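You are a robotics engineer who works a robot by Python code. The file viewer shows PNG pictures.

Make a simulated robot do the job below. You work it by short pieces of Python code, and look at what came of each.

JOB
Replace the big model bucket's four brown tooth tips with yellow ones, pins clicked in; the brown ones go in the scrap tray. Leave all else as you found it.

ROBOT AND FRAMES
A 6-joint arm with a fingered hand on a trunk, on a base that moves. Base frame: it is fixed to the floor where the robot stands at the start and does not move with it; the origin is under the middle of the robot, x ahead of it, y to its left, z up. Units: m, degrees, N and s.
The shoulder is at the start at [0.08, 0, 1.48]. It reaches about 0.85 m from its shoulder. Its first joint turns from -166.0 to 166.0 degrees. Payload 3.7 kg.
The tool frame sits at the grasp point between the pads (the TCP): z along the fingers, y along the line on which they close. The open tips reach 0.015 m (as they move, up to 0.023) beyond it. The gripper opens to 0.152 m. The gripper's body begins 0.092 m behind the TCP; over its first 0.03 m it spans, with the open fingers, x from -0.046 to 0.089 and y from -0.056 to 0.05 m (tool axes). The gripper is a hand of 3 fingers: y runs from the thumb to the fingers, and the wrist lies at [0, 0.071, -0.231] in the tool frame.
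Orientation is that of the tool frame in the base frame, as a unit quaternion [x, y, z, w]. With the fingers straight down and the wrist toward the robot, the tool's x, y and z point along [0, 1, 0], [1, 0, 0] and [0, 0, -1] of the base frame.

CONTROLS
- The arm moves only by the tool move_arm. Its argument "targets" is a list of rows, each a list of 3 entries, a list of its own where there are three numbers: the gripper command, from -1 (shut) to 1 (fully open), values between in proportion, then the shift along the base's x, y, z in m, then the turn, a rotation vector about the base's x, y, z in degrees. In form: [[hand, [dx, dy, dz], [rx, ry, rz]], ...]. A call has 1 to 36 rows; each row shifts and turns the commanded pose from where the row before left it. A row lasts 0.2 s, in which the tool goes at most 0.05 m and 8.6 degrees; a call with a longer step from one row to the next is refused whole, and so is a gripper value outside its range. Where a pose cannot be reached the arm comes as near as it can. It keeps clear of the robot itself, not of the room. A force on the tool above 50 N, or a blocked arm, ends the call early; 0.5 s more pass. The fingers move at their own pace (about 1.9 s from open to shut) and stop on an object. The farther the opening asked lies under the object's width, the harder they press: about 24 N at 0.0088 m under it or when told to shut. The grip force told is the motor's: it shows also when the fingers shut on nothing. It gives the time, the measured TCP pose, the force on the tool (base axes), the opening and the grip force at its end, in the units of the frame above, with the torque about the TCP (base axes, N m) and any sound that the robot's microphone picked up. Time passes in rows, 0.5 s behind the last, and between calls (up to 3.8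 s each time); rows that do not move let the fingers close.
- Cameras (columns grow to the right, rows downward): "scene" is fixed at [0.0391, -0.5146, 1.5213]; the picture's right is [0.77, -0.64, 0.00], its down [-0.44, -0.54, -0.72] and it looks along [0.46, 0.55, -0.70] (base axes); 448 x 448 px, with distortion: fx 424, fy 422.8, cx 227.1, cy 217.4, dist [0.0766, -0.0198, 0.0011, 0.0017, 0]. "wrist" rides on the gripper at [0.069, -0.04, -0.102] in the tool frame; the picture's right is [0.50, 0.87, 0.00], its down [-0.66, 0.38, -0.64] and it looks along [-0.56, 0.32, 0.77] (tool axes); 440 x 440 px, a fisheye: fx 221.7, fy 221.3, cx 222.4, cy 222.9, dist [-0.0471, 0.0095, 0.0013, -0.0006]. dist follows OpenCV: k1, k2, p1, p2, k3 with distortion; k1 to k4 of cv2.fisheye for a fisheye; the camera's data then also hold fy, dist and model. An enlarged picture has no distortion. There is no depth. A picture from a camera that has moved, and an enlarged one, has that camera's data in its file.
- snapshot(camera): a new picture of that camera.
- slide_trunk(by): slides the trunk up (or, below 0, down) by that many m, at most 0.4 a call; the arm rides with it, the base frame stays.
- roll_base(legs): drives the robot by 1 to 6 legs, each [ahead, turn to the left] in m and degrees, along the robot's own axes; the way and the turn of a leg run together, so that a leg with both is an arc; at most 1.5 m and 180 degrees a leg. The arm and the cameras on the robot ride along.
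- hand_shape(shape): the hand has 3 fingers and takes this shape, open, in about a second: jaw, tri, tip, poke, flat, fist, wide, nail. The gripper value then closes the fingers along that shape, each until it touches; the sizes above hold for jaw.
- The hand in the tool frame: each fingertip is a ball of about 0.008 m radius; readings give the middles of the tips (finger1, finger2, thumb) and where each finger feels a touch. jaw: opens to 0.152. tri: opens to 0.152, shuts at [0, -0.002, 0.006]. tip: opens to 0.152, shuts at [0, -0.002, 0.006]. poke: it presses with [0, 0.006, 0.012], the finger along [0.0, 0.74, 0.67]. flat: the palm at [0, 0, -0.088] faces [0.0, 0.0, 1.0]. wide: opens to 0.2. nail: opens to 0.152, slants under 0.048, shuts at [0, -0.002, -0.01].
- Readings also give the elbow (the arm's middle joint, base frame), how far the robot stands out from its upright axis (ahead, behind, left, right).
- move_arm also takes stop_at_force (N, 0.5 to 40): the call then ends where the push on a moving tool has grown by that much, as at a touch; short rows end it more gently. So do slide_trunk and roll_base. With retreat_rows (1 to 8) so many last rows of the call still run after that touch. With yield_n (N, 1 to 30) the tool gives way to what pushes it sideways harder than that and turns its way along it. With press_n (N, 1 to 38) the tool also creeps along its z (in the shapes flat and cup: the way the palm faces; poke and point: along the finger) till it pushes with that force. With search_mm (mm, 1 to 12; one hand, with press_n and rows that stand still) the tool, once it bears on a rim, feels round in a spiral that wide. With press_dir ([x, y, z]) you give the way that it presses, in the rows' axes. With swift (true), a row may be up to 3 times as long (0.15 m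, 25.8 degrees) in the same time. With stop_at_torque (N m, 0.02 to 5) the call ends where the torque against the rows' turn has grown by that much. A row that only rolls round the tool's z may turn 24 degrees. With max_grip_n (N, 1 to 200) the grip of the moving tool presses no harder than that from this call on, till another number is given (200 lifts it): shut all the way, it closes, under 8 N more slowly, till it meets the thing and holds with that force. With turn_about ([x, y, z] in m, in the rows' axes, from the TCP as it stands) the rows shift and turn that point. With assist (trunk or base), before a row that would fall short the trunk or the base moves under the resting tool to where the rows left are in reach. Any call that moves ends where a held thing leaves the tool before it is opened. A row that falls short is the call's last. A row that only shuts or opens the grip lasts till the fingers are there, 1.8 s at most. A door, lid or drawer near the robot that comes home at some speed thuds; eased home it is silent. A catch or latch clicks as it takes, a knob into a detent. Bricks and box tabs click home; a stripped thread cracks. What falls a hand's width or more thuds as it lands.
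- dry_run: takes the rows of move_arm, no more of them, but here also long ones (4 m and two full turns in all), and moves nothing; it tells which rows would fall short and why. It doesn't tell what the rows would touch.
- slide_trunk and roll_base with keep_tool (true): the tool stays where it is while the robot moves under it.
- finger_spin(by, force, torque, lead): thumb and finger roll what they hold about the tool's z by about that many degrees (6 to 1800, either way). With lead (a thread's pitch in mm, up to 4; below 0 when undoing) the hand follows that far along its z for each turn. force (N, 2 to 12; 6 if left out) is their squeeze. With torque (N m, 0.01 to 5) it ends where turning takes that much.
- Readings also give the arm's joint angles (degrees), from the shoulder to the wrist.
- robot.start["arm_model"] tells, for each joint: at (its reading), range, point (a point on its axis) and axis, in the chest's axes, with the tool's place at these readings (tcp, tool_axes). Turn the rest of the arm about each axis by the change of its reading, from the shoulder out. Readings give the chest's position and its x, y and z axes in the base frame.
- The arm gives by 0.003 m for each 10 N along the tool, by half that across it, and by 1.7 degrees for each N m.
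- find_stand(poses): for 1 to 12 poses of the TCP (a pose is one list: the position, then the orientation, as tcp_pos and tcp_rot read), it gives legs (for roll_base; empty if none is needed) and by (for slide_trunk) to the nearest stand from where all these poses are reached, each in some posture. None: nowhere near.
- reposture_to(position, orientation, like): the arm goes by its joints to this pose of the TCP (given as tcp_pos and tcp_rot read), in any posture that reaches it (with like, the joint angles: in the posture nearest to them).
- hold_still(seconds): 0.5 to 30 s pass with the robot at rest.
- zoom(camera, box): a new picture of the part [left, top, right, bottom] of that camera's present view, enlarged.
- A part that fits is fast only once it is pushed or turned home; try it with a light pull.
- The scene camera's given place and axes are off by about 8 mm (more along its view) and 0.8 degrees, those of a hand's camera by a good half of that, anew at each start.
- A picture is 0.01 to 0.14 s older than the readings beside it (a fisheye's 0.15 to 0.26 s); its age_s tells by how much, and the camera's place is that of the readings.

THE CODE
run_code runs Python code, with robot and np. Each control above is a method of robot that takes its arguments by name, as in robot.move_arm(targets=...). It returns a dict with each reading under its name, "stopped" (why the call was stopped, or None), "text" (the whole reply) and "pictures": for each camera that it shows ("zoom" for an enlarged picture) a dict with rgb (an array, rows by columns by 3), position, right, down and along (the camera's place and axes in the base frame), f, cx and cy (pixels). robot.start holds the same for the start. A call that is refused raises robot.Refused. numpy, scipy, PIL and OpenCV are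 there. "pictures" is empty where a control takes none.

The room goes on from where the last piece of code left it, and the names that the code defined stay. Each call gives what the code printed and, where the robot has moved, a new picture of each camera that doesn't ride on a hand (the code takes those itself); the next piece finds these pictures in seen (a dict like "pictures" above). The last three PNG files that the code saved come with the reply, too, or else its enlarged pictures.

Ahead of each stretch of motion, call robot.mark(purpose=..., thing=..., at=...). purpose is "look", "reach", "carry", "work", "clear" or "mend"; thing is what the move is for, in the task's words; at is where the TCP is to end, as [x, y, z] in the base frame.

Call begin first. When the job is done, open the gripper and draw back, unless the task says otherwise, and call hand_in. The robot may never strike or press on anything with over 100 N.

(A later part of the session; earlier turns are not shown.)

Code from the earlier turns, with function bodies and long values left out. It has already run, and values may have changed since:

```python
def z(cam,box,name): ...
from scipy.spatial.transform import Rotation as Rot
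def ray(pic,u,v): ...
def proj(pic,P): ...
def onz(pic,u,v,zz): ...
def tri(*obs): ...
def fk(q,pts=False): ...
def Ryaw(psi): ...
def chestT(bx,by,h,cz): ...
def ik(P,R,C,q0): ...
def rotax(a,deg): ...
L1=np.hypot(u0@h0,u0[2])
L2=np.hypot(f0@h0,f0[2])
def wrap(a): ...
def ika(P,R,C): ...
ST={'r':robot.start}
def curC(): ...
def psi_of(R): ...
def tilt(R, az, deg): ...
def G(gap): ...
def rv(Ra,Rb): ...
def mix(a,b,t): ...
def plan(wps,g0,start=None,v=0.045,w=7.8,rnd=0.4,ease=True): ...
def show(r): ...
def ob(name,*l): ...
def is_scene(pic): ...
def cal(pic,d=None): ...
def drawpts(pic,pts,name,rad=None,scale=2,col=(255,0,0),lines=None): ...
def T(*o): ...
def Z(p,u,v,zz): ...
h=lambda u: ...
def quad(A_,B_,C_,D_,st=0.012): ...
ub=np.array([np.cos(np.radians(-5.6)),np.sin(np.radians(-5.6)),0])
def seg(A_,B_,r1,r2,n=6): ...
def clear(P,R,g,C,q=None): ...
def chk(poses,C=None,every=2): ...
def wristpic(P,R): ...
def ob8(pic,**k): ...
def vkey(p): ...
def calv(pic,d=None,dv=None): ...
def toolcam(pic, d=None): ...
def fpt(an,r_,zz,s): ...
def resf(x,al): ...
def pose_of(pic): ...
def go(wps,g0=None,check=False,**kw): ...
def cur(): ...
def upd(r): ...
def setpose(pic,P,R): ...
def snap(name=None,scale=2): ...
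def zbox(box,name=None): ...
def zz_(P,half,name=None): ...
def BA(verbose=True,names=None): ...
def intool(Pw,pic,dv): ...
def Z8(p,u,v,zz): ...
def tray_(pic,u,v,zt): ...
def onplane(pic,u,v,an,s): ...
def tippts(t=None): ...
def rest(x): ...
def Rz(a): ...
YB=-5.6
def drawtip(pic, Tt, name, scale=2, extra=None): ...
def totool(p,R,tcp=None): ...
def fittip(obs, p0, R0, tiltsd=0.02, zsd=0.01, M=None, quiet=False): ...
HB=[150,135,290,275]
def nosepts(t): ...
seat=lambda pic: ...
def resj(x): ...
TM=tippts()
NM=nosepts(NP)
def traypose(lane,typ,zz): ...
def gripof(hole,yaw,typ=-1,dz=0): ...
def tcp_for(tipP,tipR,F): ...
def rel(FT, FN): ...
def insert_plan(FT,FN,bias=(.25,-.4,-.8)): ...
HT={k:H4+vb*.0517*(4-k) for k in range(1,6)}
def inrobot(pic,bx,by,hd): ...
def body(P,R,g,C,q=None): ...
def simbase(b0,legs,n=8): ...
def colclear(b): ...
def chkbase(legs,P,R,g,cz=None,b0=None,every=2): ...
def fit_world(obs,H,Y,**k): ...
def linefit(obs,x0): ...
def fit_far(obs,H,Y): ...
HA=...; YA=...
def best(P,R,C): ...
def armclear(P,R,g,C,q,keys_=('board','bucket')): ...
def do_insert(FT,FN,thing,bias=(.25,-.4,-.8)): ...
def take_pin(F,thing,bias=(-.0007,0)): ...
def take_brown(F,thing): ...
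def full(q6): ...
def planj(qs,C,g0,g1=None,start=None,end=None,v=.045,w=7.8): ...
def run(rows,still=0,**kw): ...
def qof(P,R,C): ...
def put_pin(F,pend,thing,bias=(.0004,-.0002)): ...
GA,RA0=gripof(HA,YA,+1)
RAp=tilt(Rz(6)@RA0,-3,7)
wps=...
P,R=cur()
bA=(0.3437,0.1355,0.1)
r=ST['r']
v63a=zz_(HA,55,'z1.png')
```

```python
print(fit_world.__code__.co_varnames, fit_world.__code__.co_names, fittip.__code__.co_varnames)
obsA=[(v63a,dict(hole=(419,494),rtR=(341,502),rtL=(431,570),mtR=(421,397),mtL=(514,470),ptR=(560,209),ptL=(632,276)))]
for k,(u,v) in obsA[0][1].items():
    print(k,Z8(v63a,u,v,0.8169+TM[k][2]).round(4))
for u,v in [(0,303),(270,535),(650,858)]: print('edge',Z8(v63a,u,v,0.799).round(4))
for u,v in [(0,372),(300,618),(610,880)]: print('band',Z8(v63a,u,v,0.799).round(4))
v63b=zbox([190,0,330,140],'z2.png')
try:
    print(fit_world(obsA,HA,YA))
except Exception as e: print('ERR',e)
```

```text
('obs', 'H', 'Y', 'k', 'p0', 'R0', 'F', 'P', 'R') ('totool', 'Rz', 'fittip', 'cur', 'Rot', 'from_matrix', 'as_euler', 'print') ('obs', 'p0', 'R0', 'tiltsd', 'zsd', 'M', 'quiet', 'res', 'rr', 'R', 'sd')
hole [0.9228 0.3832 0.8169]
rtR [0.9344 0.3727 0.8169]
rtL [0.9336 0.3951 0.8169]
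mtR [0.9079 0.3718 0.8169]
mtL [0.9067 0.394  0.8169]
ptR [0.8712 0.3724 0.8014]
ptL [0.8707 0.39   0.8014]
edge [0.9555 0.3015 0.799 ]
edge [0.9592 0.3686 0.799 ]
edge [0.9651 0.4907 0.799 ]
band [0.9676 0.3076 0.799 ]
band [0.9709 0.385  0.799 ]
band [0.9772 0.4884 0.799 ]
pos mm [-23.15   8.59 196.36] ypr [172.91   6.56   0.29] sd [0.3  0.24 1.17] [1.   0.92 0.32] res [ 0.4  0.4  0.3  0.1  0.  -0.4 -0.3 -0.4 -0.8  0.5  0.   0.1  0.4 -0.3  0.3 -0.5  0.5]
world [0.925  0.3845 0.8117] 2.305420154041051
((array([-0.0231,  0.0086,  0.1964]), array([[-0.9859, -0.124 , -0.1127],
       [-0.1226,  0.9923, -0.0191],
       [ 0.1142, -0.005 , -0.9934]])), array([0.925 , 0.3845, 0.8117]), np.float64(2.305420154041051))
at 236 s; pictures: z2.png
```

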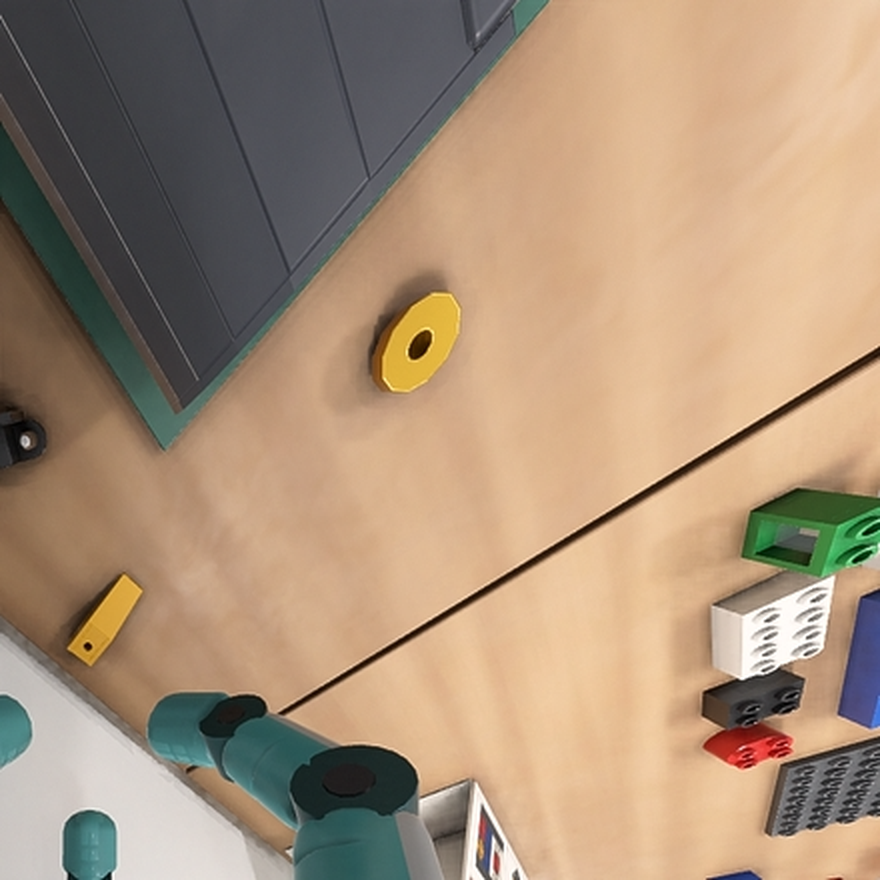

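```python
print('bucket corner',Z8(v63b,180,412,0.88).round(3),Z8(v63b,180,412,0.86).round(3),Z8(v63b,180,412,0.90).round(3),'plate',Z8(v63b,166,449,0.803).round(3))
HA=np.array([0.9236,0.3838,0.8165]); YA=2.3
GA,RA0=gripof(HA,YA,+1)
RAp=tilt(Rz(6)@RA0,-3,7)
GA=GA+np.array([-0.002,0,0.0015])
print(GA, GA+RAp@np.array([0.069,-0.04,-0.102]))
dzT=1.4784-1.27
Pup=GA+np.array([0,0,dzT])
robot.mark(purpose='reach',thing='yellow tooth tip behind the bucket',at=GA.round(4).tolist())
C0=curC(); print(best(Pup,RAp,C0))
go([(Pup,RAp)],still=2,stop_at_force=4)
r=ST['r']; print(r['stands out'], r['robot x, y, heading'])
if not r['stopped']:
    upd(robot.slide_trunk(by=-0.14)); r=ST['r']; show(r); print(r['stands out'])
    V64=snap('w.png'); v64a=zz_(HA-np.array([0.02,0,0.005]),65,'z1.png')
```

```text
bucket corner [0.798 0.338 0.88 ] [0.797 0.339 0.86 ] [0.799 0.336 0.9  ] plate [0.809 0.347 0.803]
[0.9078 0.3918 0.8175] [0.834  0.342  0.9115]
((np.float64(12.181540037029905), array([ -36.4215,   50.8048,    0.    ,   39.0239,  -40.2564, -102.8185,  -64.6143])), np.float64(0.5924440475586801))
{'stopped': None, 'time_s': 238.1, 'tcp_pos': [0.9064, 0.3916, 1.0296], 'contact_force': [0.0, 0.7, -0.8], 'ft_torque': [0.0, 0.03, 0.04], 'finger_gap': 0.0438, 'finger_force': 0.1, 'joint angles': [-36.4, 50.3, 0.0, 40.6, -40.4, -103.5, -64.9], 'robot x, y, heading': [0.3442, 0.1389, 0.4], 'chest position': [0.3469, 0.1352, 1.4782]} psi 98.87
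mean force: [0.48, -0.01, -0.35] | fingertips: [[0.0256, 0.0147, 0.0057], [-0.0251, 0.0144, 0.0068], [0.0004, -0.0305, 0.0069]] | joints allow a turn about the tool's z of: [20.0, -100.0]
rest [0.9064 0.3916 1.0296] [ 0.04 -0.4  -0.13]
[0.616, 0.268, 0.387, 0.304] [0.3442, 0.1389, 0.4]
{'stopped': None, 'time_s': 240.4, 'tcp_pos': [0.9064, 0.3903, 0.8895], 'contact_force': [-0.4, -0.7, 0.3], 'ft_torque': [0.01, -0.02, -0.01], 'finger_gap': 0.0438, 'finger_force': 0.1, 'joint angles': [-36.4, 50.5, 0.0, 39.8, -40.3, -103.1, -64.6], 'robot x, y, heading': [0.3442, 0.1389, 0.4], 'chest position': [0.3462, 0.1353, 1.3402]} psi 98.87
fingertips: [[0.0256, 0.0147, 0.0057], [-0.0251, 0.0144, 0.0068], [0.0004, -0.0305, 0.0069]]
[0.617, 0.268, 0.387, 0.304]
at 240 s; pictures: scene, w.png, z1.png
```

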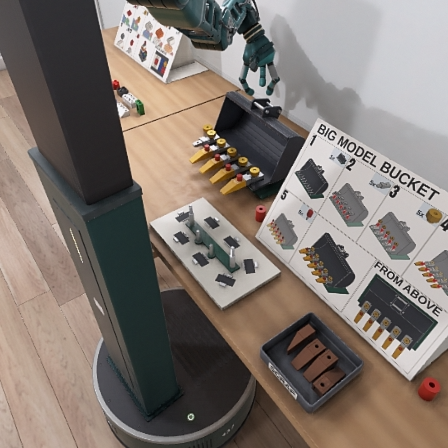

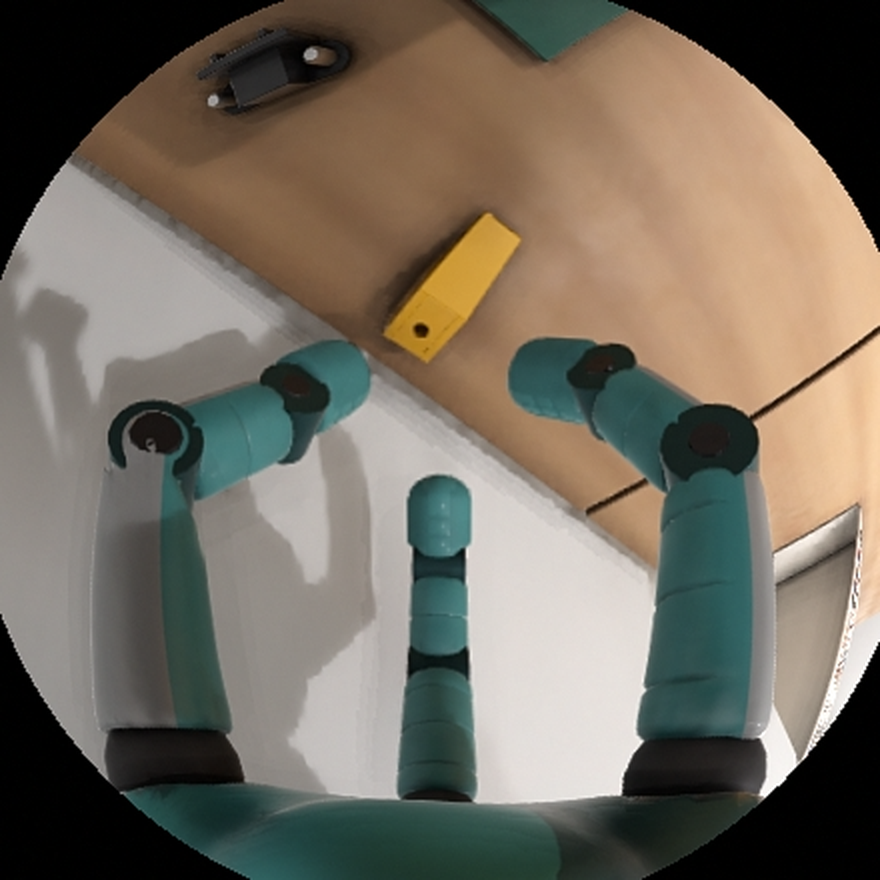

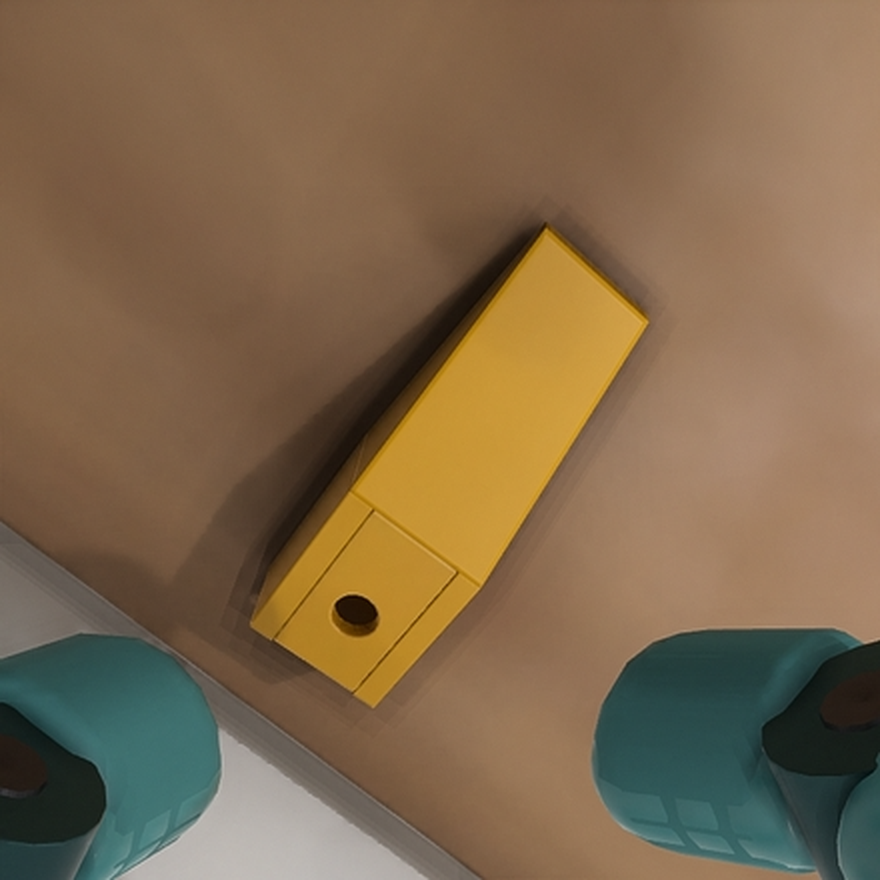

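```python
obsA=[(v64a,dict(hole=(355,614),rtR=(251,626),rtL=(374,708),mtR=(352,491),mtL=(479,586),ptR=(546,227),ptL=(648,321)))]
for k,(u,v) in obsA[0][1].items():
    print(k,Z8(v64a,u,v,0.8165+TM[k][2]).round(4))
FA,Hw,Yw=fit_world(obsA,HA,YA)
print(gripof(Hw,Yw,+1)[0],cur()[0])
```

```text
hole [0.9219 0.3837 0.8165]
rtR [0.9342 0.3731 0.8165]
rtL [0.9333 0.396  0.8165]
mtR [0.907  0.372  0.8165]
mtL [0.9061 0.3944 0.8165]
ptR [0.8695 0.3726 0.801 ]
ptL [0.8688 0.3906 0.801 ]
pos mm [-5.3  -6.89 74.19] ypr [173.46   6.63   0.73] sd [0.17 0.14 0.53] [0.87 0.72 0.26] res [ 0.1  1.4  0.  -0.6 -0.2 -0.7 -0.6 -0.3  0.8  0.5 -0.   0.3 -0.1 -0.3 -0.  -0.5 -0. ]
world [0.922  0.3839 0.8167] 2.3879319507024652
[0.9082 0.3918 0.8162] [0.9064 0.3903 0.8895]
at 240 s; pictures: none, as the robot has not moved
```

```python
upd(robot.slide_trunk(by=-0.065,stop_at_force=4)); r=ST['r']; show(r)
if not r['stopped']:
    P,R=cur()
    go([(np.array([0.9062,0.392,0.8176]),R)],stop_at_force=2.5,v=0.004)
V65=snap('w.png'); v65a=zbox(HB,'z1.png')
```

```text
{'stopped': None, 'time_s': 245.0, 'tcp_pos': [0.9072, 0.3902, 0.8246], 'contact_force': [1.0, 0.3, -0.1], 'ft_torque': [0.04, 0.0, 0.01], 'finger_gap': 0.0438, 'finger_force': 0.2, 'joint angles': [-36.4, 50.3, 0.0, 40.3, -40.4, -103.3, -64.8], 'robot x, y, heading': [0.3442, 0.1389, 0.4], 'chest position': [0.3458, 0.1353, 1.2744]} psi 98.87
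fingertips: [[0.0256, 0.0147, 0.0057], [-0.0251, 0.0144, 0.0068], [0.0004, -0.0305, 0.0069]]
{'stopped': "stopped in row 2: the force on the tool changed by as much as was asked; the commanded pose now lies on the row's line, as far along as the tool got", 'time_s': 246.2, 'tcp_pos': [0.9056, 0.3924, 0.8192], 'contact_force': [0.4, 0.3, 0.4], 'ft_torque': [0.03, -0.01, -0.02], 'finger_gap': 0.0437, 'finger_force': 0.1, 'joint angles': [-36.6, 50.5, 0.0, 38.8, -40.1, -102.5, -63.8], 'robot x, y, heading': [0.3442, 0.1389, 0.4], 'chest position': [0.3456, 0.1353, 1.2745]} psi 98.87
fingertips: [[0.0256, 0.0147, 0.0057], [-0.0251, 0.0144, 0.0068], [0.0004, -0.0305, 0.0069]] | joints allow a turn about the tool's z of: [10.0, -100.0] | stopped in row 2: the force on the tool changed by as much as was asked; the commanded pose now lies on the row's line, as far along as the tool got
rest [0.9056 0.3924 0.8192] [-0.01  0.11 -0.  ]
at 246 s; pictures: scene, w.png, z1.png
```

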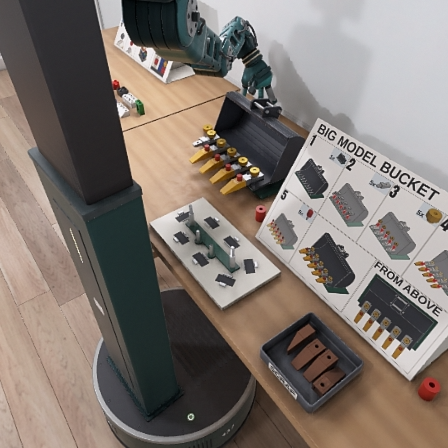

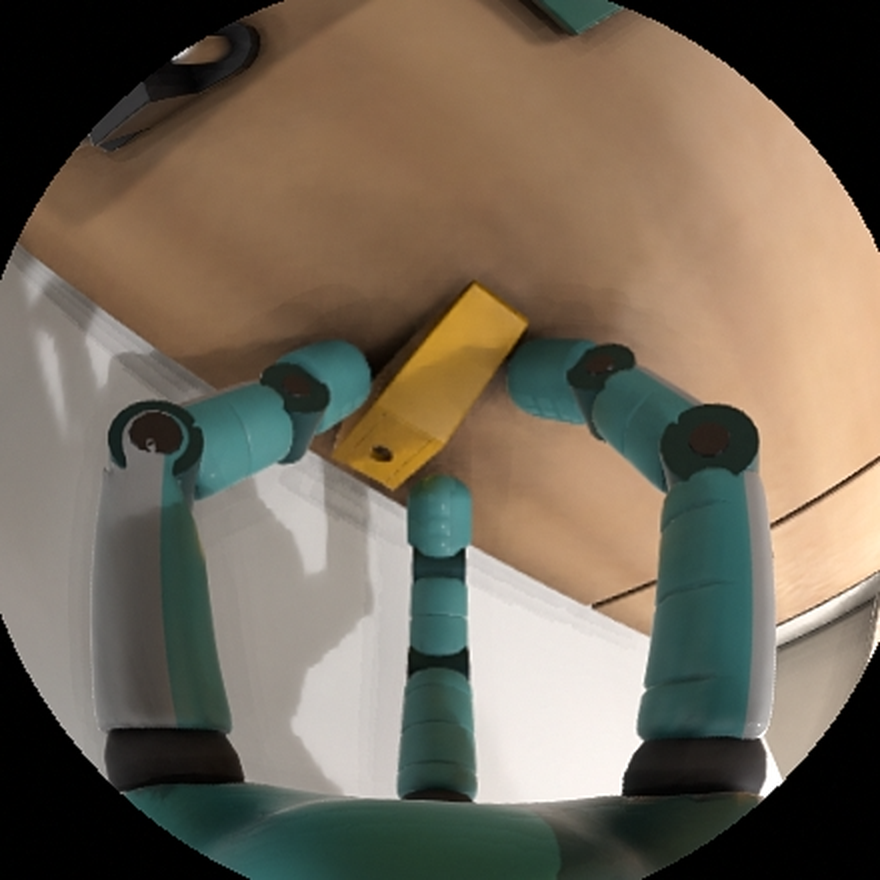

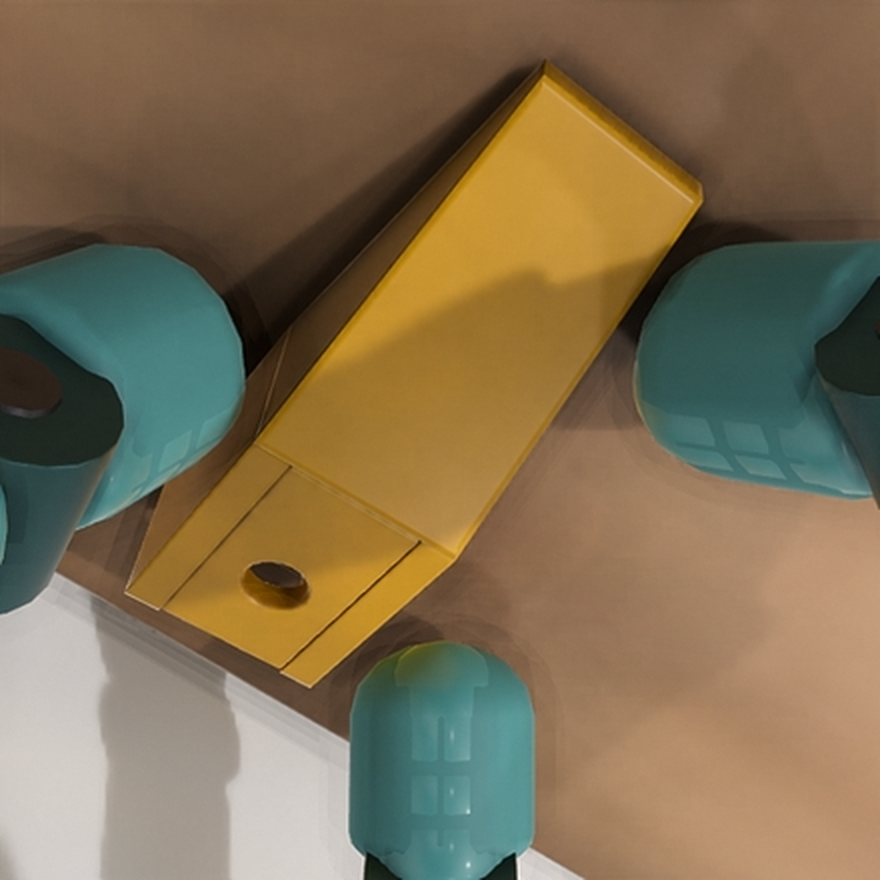

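```python
obsA=[(v65a,dict(hole=(274,584),rtR=(126,594),rtL=(311,688),mtR=(256,444),mtL=(458,556),ptR=(546,72),ptL=(703,198)))]
FA,Hw,Yw=fit_world(obsA,HA,YA)
P,R=cur()
for t in ST['r']['fingertips'] if 'fingertips' in ST['r'] else []:
    print((P+R@np.array(t)).round(4))
print(ST['r']['text'])
```

```text
pos mm [-15.4  -10.56   5.08] ypr [173.13   6.74  -0.08] sd [0.15 0.1  0.24] [0.59 0.45 0.2 ] res [ 0.9  2.1  0.3 -0.4 -0.4 -1.1  0.6 -0.6 -1.5  1.9  0.1 -0.2 -0.2 -0.6  0.7 -0.4  0. ]
world [0.923  0.3843 0.8163] 2.064769259289244
[0.879  0.4029 0.81  ]
[0.9288 0.4105 0.8152]
[0.9108 0.3622 0.8131]
time_s: 246.2
tcp_pos: [0.9056, 0.3924, 0.8192]
tcp_rot: [-0.078, 0.995, -0.008, 0.063]
contact_force: [0.4, 0.3, 0.4]
ft_torque: [0.03, -0.01, -0.02]
finger_gap: 0.0437
finger_force: 0.1
shape: jaw
fingertips: [[0.0256, 0.0147, 0.0057], [-0.0251, 0.0144, 0.0068], [0.0004, -0.0305, 0.0069]]
joint angles: [-36.6, 50.5, 0.0, 38.8, -40.1, -102.5, -63.8]
elbow: [0.6566, 0.3068, 1.0836]
joints allow a turn about the tool's z of: [10.0, -100.0]
trunk travel left (down, up): [-0.635, 0.205]
robot x, y, heading: [0.3442, 0.1389, 0.4]
stands out: [0.615, 0.268, 0.388, 0.304]
chest position: [0.3456, 0.1353, 1.2745]
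chest axes: [[1.0, 0.003, 0.0], [-0.003, 1.0, -0.0002], [0.0, 0.0002, 1.0]]
stopped in row 2: the force on the tool changed by as much as was asked; the commanded pose now lies on the row's line, as far along as the tool got
at 246 s; pictures: none, as the robot has not moved
```

```python
Z3=[0,0,0]
upd(robot.move_arm(targets=[[-1,[0,0,-0.0012],Z3],[-1,[0,0,-0.0006],Z3],[-1,Z3,Z3],[-1,Z3,Z3]],max_grip_n=16)); ST['g']=-1
r=ST['r']; show(r)
v66a=zbox(HB,'z1.png')
```

```text
{'stopped': None, 'time_s': 247.4, 'tcp_pos': [0.9059, 0.3916, 0.817], 'contact_force': [0.2, -0.1, 1.3], 'ft_torque': [-0.03, -0.01, 0.0], 'finger_gap': 0.0305, 'finger_force': 15.8, 'joint angles': [-36.5, 50.7, 0.0, 37.9, -40.1, -101.9, -63.4], 'robot x, y, heading': [0.3442, 0.1389, 0.4], 'chest position': [0.3457, 0.1353, 1.2745]} psi 98.76
mean force: [-0.8, 0.22, 1.9] | fingertips: [[0.014, 0.0079, 0.0032], [-0.0133, 0.0079, 0.004], [0.0005, -0.0248, 0.0059]] | touch: [[0.0137, 0.002, 0.0065], [-0.0146, 0.0014, 0.0079], [0.0, -0.0197, 0.0063]] | joints allow a turn about the tool's z of: [10.0, -100.0]
at 247 s; pictures: scene, z1.png
```

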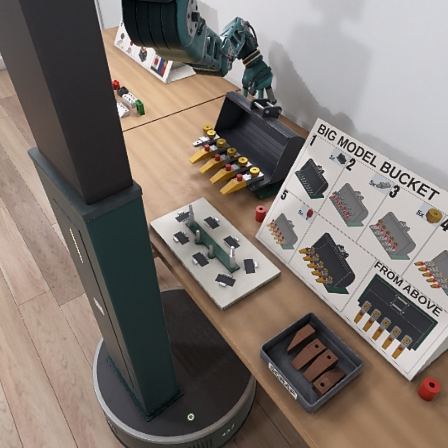

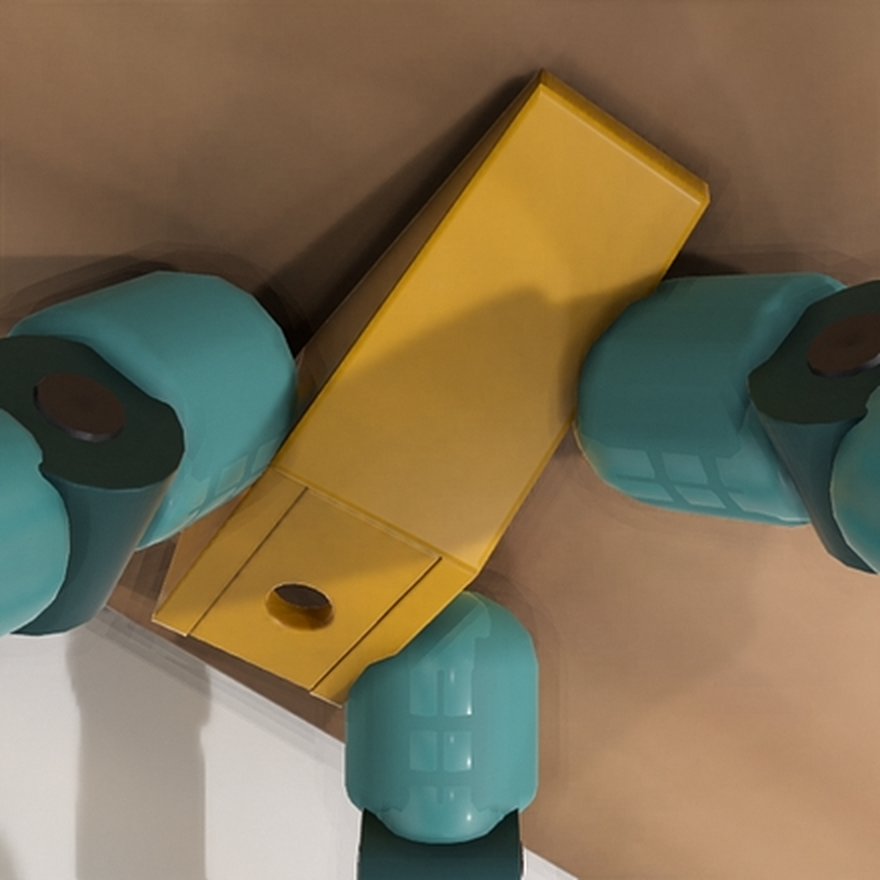

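```python
obs=[(v66a,dict(hole=(299,605),rtR=(153,622),mtR=(270,466),mtL=(475,571),ptR=(542,82),ptL=(708,203)))]
FA=fittip(obs,FA[0],FA[1],tiltsd=0.05)
robot.mark(purpose='carry',thing='yellow tooth tip to tooth 1',at=(HT[1]-ub*0.05).round(4).tolist())
upd(robot.slide_trunk(by=0.2)); r=ST['r']; show(r)
v67a=zbox(HB,'z1.png')
```

```text
pos mm [-15.89  -7.63   4.19] ypr [176.28   6.99   0.12] sd [0.17 0.11 0.29] [0.83 0.69 0.24] res [-0.3  1.4 -0.3 -2.4  0.8  0.1  0.3  1.1  0.1  0.8 -0.5 -1.8 -0.1  0.1 -0.1]
{'stopped': None, 'time_s': 250.3, 'tcp_pos': [0.9055, 0.3916, 1.0168], 'contact_force': [0.1, 0.5, -0.7], 'ft_torque': [0.04, 0.01, 0.01], 'finger_gap': 0.0311, 'finger_force': 16.0, 'joint angles': [-36.5, 50.5, 0.0, 38.8, -40.2, -102.4, -63.8], 'robot x, y, heading': [0.3442, 0.1389, 0.4], 'chest position': [0.347, 0.1351, 1.4736]} psi 98.76
fingertips: [[0.014, 0.0079, 0.0032], [-0.0131, 0.0076, 0.0031], [0.0005, -0.0248, 0.0059]] | touch: [[0.0139, 0.0023, 0.006], [-0.0133, 0.0012, 0.0072], [-0.0006, -0.0201, 0.0063]]
at 250 s; pictures: scene, z1.png
```

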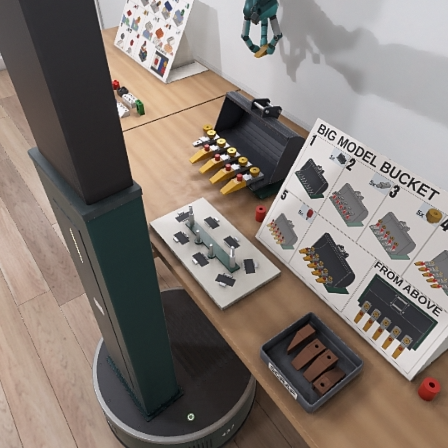

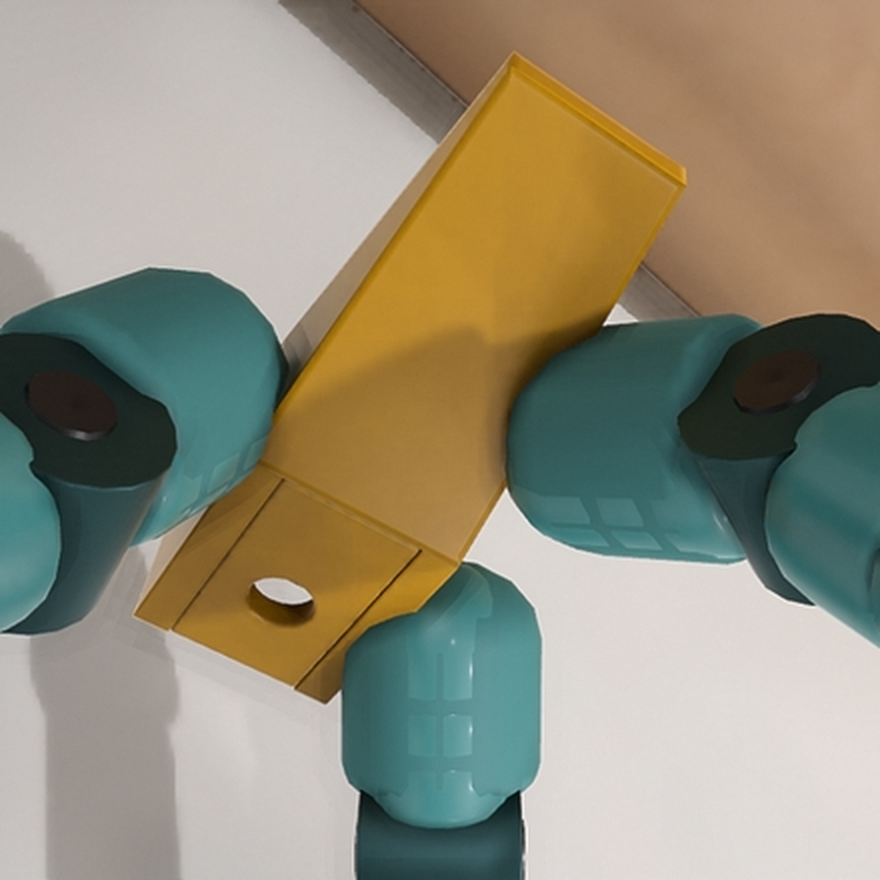

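```python
obs=[(v67a,dict(hole=(281,601),rtR=(135,616),rtL=(328,703),mtR=(260,462),mtL=(460,563),ptR=(512,66),ptL=(685,185)))]
FA=fittip(obs,FA[0],FA[1],tiltsd=0.05)
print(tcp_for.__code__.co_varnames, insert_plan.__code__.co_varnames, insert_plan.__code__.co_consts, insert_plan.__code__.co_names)
H1=np.array([0.6067,0.3221,0.8525])
Ppre,Rpre=tcp_for(H1-ub*0.037,Rz(YB),FA); print(Ppre,psi_of(Rpre),Rpre[:,2])
Pend,Rend=tcp_for(H1,Rz(YB),FA)
for bx in [0.14,0.16,0.18,0.2]:
    C=chestT(bx,0.138,0.4,1.4736)
    print(bx,[ (round(best(P_,Rpre,C)[0][0],1),round(best(P_,Rpre,C)[1],3)) for P_ in [Ppre+np.array([0,0,0.05]),Ppre,Pend,Pend+np.array([0,0,0.05])]])
```

```text
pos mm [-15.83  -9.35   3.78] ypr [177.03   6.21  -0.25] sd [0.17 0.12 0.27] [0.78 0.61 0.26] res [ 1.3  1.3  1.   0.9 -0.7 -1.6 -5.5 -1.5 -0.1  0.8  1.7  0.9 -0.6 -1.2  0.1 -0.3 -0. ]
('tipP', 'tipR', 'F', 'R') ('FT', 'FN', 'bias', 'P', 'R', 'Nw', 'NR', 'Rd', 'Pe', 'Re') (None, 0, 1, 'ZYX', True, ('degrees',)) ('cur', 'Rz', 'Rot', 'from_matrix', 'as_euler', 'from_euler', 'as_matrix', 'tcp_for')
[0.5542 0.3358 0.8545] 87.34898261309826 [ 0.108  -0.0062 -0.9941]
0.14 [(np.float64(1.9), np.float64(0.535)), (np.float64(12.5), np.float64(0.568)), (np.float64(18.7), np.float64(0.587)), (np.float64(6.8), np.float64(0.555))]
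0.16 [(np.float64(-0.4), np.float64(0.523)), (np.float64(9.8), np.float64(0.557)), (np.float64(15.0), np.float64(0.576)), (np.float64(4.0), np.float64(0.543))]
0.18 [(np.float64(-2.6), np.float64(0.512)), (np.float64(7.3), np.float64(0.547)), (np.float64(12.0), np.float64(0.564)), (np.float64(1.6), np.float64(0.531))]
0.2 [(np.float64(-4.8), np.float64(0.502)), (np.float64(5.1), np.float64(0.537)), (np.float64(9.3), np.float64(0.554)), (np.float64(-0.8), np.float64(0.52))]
at 250 s; pictures: none, as the robot has not moved
```

```python
upd(robot.roll_base(legs=[[-0.205,0]])); r=ST['r']; show(r)
C0=curC(); P0,R0=cur()
Pp=Ppre-ub*0.002
wps=[(np.array([0.615,0.385,0.935]),tilt(tilt(Ryaw(95),0,9),90,3)),(Pp+np.array([-0.001,0.006,0.022]),Rpre),(Pp,Rpre)]
rows,poses=plan(wps,-1); print(len(rows)); chk(poses,C0,1)
```

```text
{'stopped': None, 'time_s': 252.5, 'tcp_pos': [0.6988, 0.392, 1.0168], 'contact_force': [0.3, 0.4, 0.2], 'ft_torque': [0.0, 0.03, 0.0], 'finger_gap': 0.0308, 'finger_force': 16.1, 'joint angles': [-36.5, 50.5, 0.0, 38.8, -40.2, -102.4, -63.8], 'robot x, y, heading': [0.1411, 0.1342, 0.5], 'chest position': [0.1396, 0.1349, 1.4727]} psi 98.99
fingertips: [[0.014, 0.0079, 0.0032], [-0.0131, 0.0076, 0.0031], [0.0005, -0.0248, 0.0059]] | touch: [[0.0137, 0.0028, 0.0064], [-0.0132, 0.0024, 0.0065], [-0.0002, -0.0202, 0.0057]]
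7
0 [0.682 0.391 1.001] psi 98 D 0.585 (11, [-37, 46, 45, -40, -104, -63]) [(0.066, 'bucket', 'finger'), (0.167, 'small', 'finger')]
1 [0.652 0.388 0.971] psi 97 D 0.572 (10, [-39, 39, 53, -38, -105, -60]) [(0.072, 'bucket', 'finger'), (0.145, 'small', 'finger')]
2 [0.622 0.383 0.942] psi 95 D 0.563 (9, [-40, 33, 58, -37, -106, -57]) [(0.08, 'bucket', 'finger'), (0.131, 'small', 'finger')]
3 [0.593 0.37  0.915] psi 92 D 0.558 (8, [-41, 28, 61, -35, -107, -53]) [(0.086, 'bucket', 'finger'), (0.132, 'small', 'finger')]
4 [0.565 0.351 0.889] psi 89 D 0.556 (7, [-41, 24, 61, -34, -108, -49]) [(0.091, 'bucket', 'finger'), (0.142, 'small', 'finger')]
5 [0.552 0.339 0.867] psi 87 D 0.561 (9, [-41, 22, 59, -33, -106, -45]) [(0.087, 'bucket', 'finger'), (0.139, 'small', 'finger')]
6 [0.552 0.336 0.855] psi 87 D 0.568 (12, [-41, 23, 55, -32, -103, -44]) [(0.08, 'bucket', 'finger'), (0.133, 'small', 'finger')]
at 253 s; pictures: scene
```

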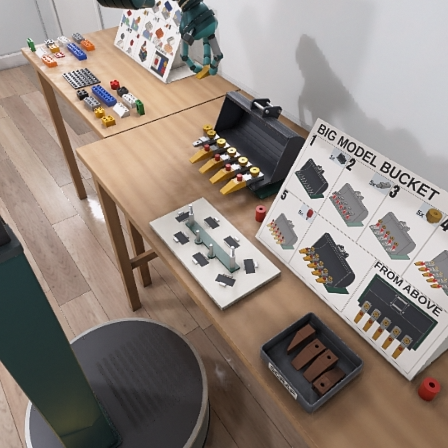

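```python
robot.mark(purpose='carry',thing='yellow tooth tip to tooth 1',at=Pp.round(4).tolist())
go(wps,still=2)
V68=snap('w.png'); v68a=zbox(HB,'z1.png'); v68b=zz_(H1-ub*0.008,45,'z2.png')
```

```text
{'stopped': None, 'time_s': 254.8, 'tcp_pos': [0.551, 0.3357, 0.853], 'contact_force': [-0.8, -0.7, -0.5], 'ft_torque': [-0.02, 0.01, 0.02], 'finger_gap': 0.0311, 'finger_force': 16.0, 'joint angles': [-41.1, 22.8, 0.0, 55.3, -32.2, -102.9, -44.0], 'robot x, y, heading': [0.1412, 0.1342, 0.5], 'chest position': [0.1395, 0.1349, 1.4727]} psi 87.47
mean force: [-0.41, 0.0, -0.36] | fingertips: [[0.014, 0.0079, 0.0032], [-0.0131, 0.0076, 0.0031], [0.0005, -0.0248, 0.0059]] | touch: [[0.0145, 0.0019, 0.0044], [-0.0133, 0.0014, 0.0069], [-0.0002, -0.0205, 0.006]] | joints allow a turn about the tool's z of: [230.0, -120.0]
rest [0.551  0.3357 0.853 ] [-0.02 -0.1   0.12]
at 255 s; pictures: scene, w.png, z1.png, z2.png
```

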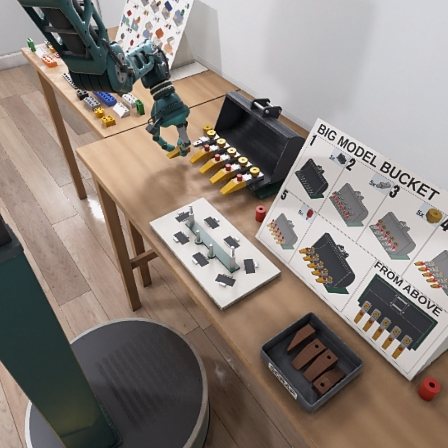

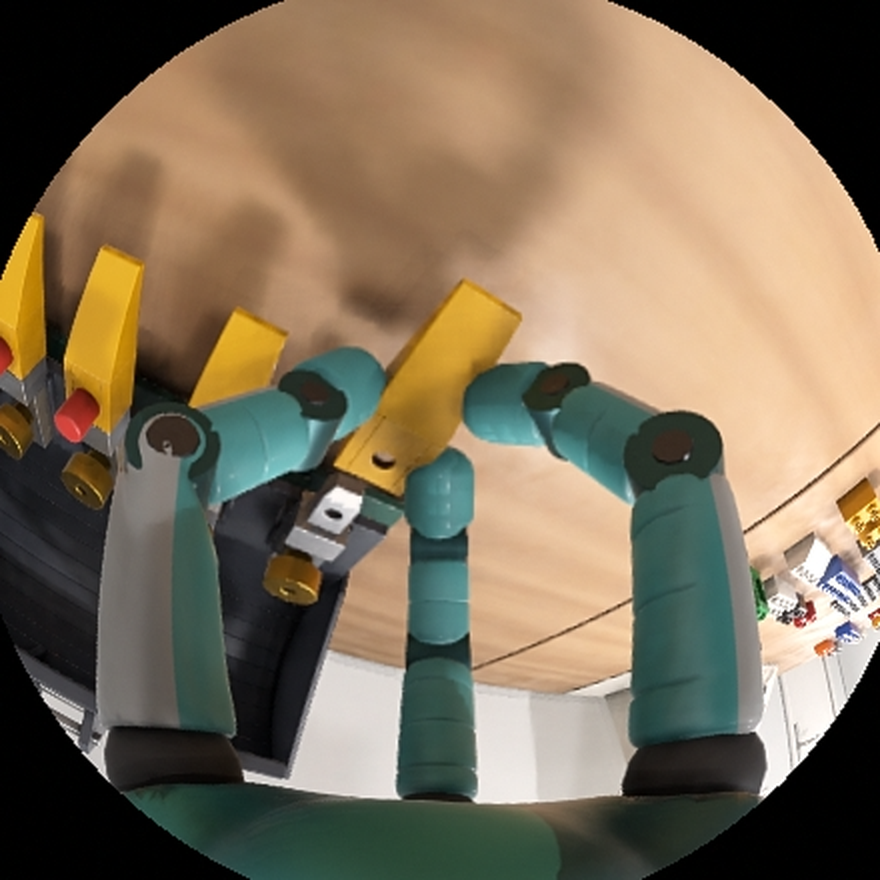

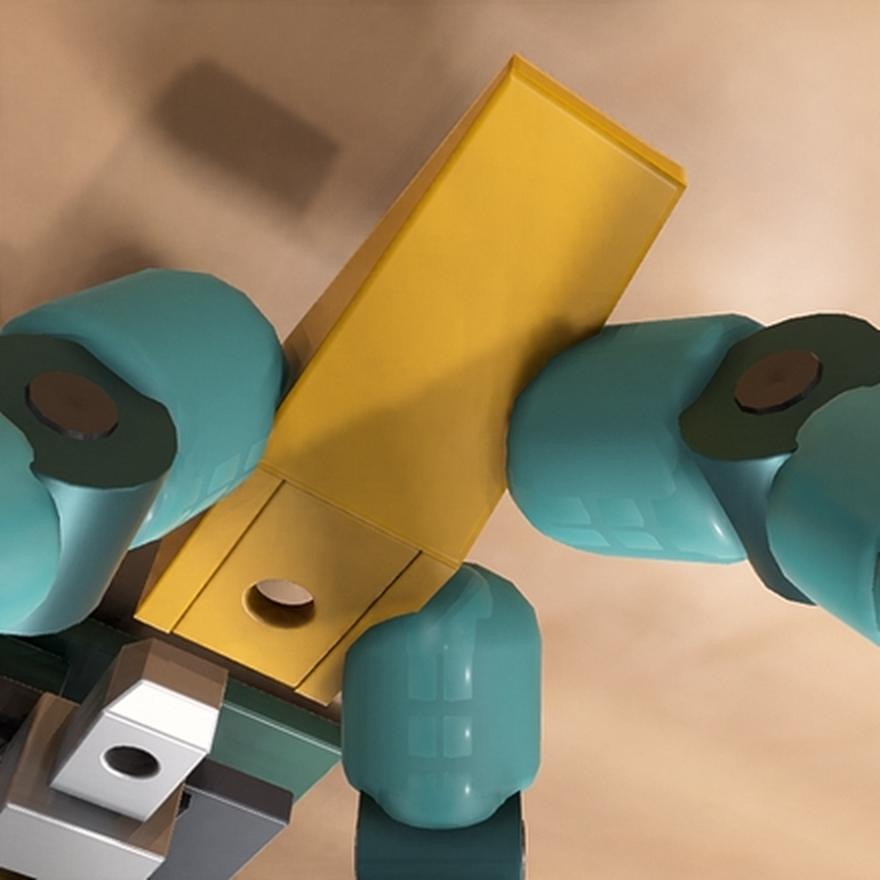

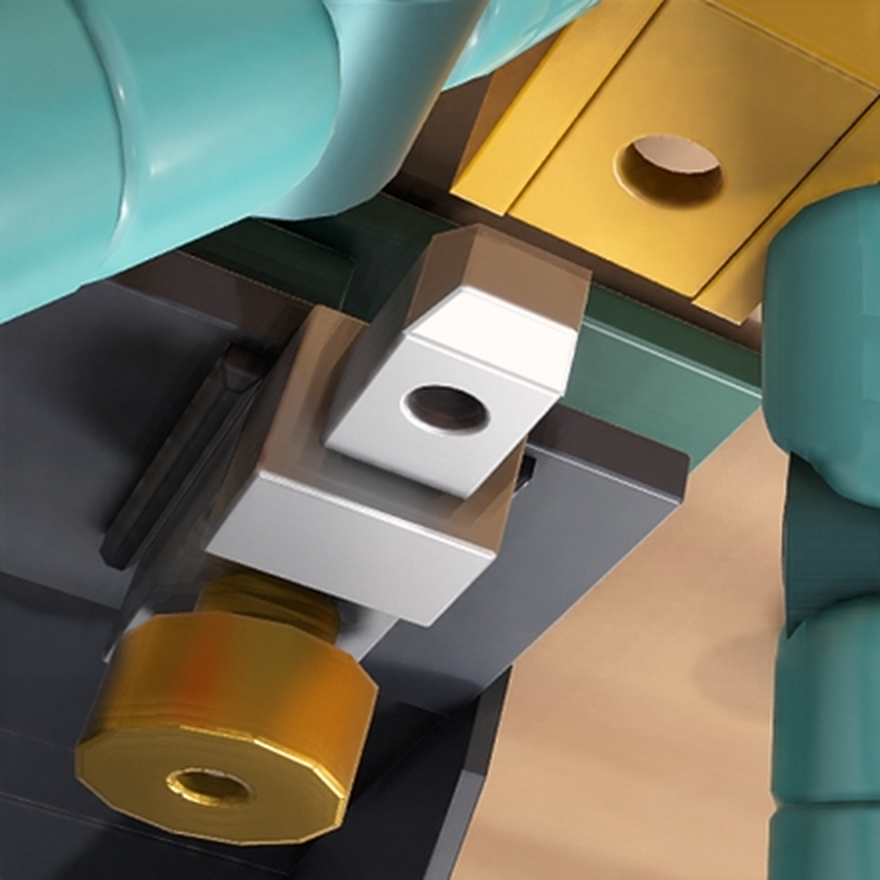

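```python
obsT=[(v68a,dict(hole=(279,603),rtR=(135,617),rtL=(328,706),mtR=(260,464),mtL=(459,565),ptR=(512,67),ptL=(686,186))),(v68b,dict(hole=(667,171),rtR=(452,192),rtL=(741,324)))]
FT=fittip(obsT,FA[0],FA[1],tiltsd=0.05)
obsN=[(v68b,dict(nh=(445,410),nR=(407,334),nL=(561,394),kR=(464,287),kL=(576,332),bR=(259,472),bL=(495,556),cR=(207,550),cL=(428,626)))]
P,R=cur()
pN,RN=totool(H1,Rz(YB))
FN=fittip(obsN,pN,RN,tiltsd=0.01,zsd=0.002,M=NM)
print('nose world',P+R@FN[0],Rot.from_matrix(R@FN[1]).as_euler('ZYX',degrees=True))
print('tip world',P+R@FT[0],Rot.from_matrix(R@FT[1]).as_euler('ZYX',degrees=True))
rel(FT,FN)
for k,(u,v) in obsN[0][1].items(): print(k,Z8(v68b,u,v,0.8525+NM[k][2]).round(4),(H1+Rz(YB)@NM[k]).round(4))
```

```text
pos mm [-15.75  -9.5    3.33] ypr [177.46   6.26   1.31] sd [0.16 0.09 0.24] [0.53 0.54 0.21] res [ 1.6  1.3  0.5  0.5 -1.1 -1.  -7.2 -3.1 -0.5  1.5  1.2  0.1 -0.7 -0.8  2.7  1.3  0.4  0.2 -1.6 -1.1 -0.5 -0.  -0. ]
pos mm [-58.   -11.46   8.07] ypr [177.15   6.24  -0.37] sd [0.7  0.15 0.59] [0.41 0.32 0.19] res [ 2.6 -3.3 -0.3 -3.5  1.3 -1.8 -0.8  1.2 -1.   1.9  0.8  3.7 -1.4  3.6 -0.4 -0.6  0.  -0.6  0.2 -0.1  0.7]
nose world [0.609  0.3217 0.8514] [-5.3625 -0.0669 -0.1514]
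tip world [0.5666 0.3255 0.8514] [-5.0555 -0.0488  1.5019]
tip hole mm [-42.56  -0.14   0.11] mouth off (y,z) [-31.24   0.18   0.11] ypr [0.31 0.02 1.65]
nh [0.6082 0.3213 0.8476] [0.6067 0.3221 0.8476]
nR [0.5997 0.3156 0.8476] [0.5983 0.316  0.8476]
nL [0.6007 0.3289 0.8476] [0.5996 0.3297 0.8476]
kR [0.593  0.3179 0.8464] [0.5925 0.3186 0.8464]
kL [0.5937 0.3274 0.8464] [0.5935 0.3283 0.8464]
bR [0.6176 0.3095 0.8527] [0.6181 0.3103 0.8527]
bL [0.6193 0.3305 0.8527] [0.6201 0.3314 0.8527]
cR [0.6338 0.3085 0.8521] [0.6334 0.3088 0.8521]
cL [0.6357 0.3293 0.8521] [0.6355 0.3299 0.8521]
at 255 s; pictures: none, as the robot has not moved
```

```python
do_insert(FT,FN,'yellow tooth tip onto tooth 1',bias=(0,0,0))
v69a=zbox([140,150,280,290],'z1.png'); v69b=zz_(H1,25,'z2.png')
```

```text
corr [ 0.0246  0.2621 -0.2746] [-1.4913  0.185  -0.3077]
{'stopped': "stopped in row 12: the force on the tool changed by as much as was asked; the commanded pose now lies on the row's line, as far along as the tool got", 'time_s': 258.4, 'tcp_pos': [0.5941, 0.3306, 0.8544], 'contact_force': [-0.9, 0.3, 0.0], 'ft_torque': [-0.03, -0.01, -0.05], 'finger_gap': 0.0312, 'finger_force': 15.8, 'joint angles': [-37.4, 33.5, 0.0, 35.6, -33.7, -94.9, -42.4], 'robot x, y, heading': [0.1412, 0.1342, 0.5], 'chest position': [0.1392, 0.1348, 1.4727]} psi 87.05
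fingertips: [[0.014, 0.0079, 0.0032], [-0.0131, 0.0076, 0.0031], [0.0005, -0.0248, 0.0059]] | touch: [[0.0139, 0.0028, 0.0058], [-0.0129, 0.0025, 0.005], [0.0008, -0.0196, 0.0054]] | joints allow a turn about the tool's z of: [20.0, -120.0] | stopped in row 12: the force on the tool changed by as much as was asked; the commanded pose now lies on the row's line, as far along as the tool got
left -0.0007789602940674482
at 258 s; pictures: scene, z1.png, z2.png
```

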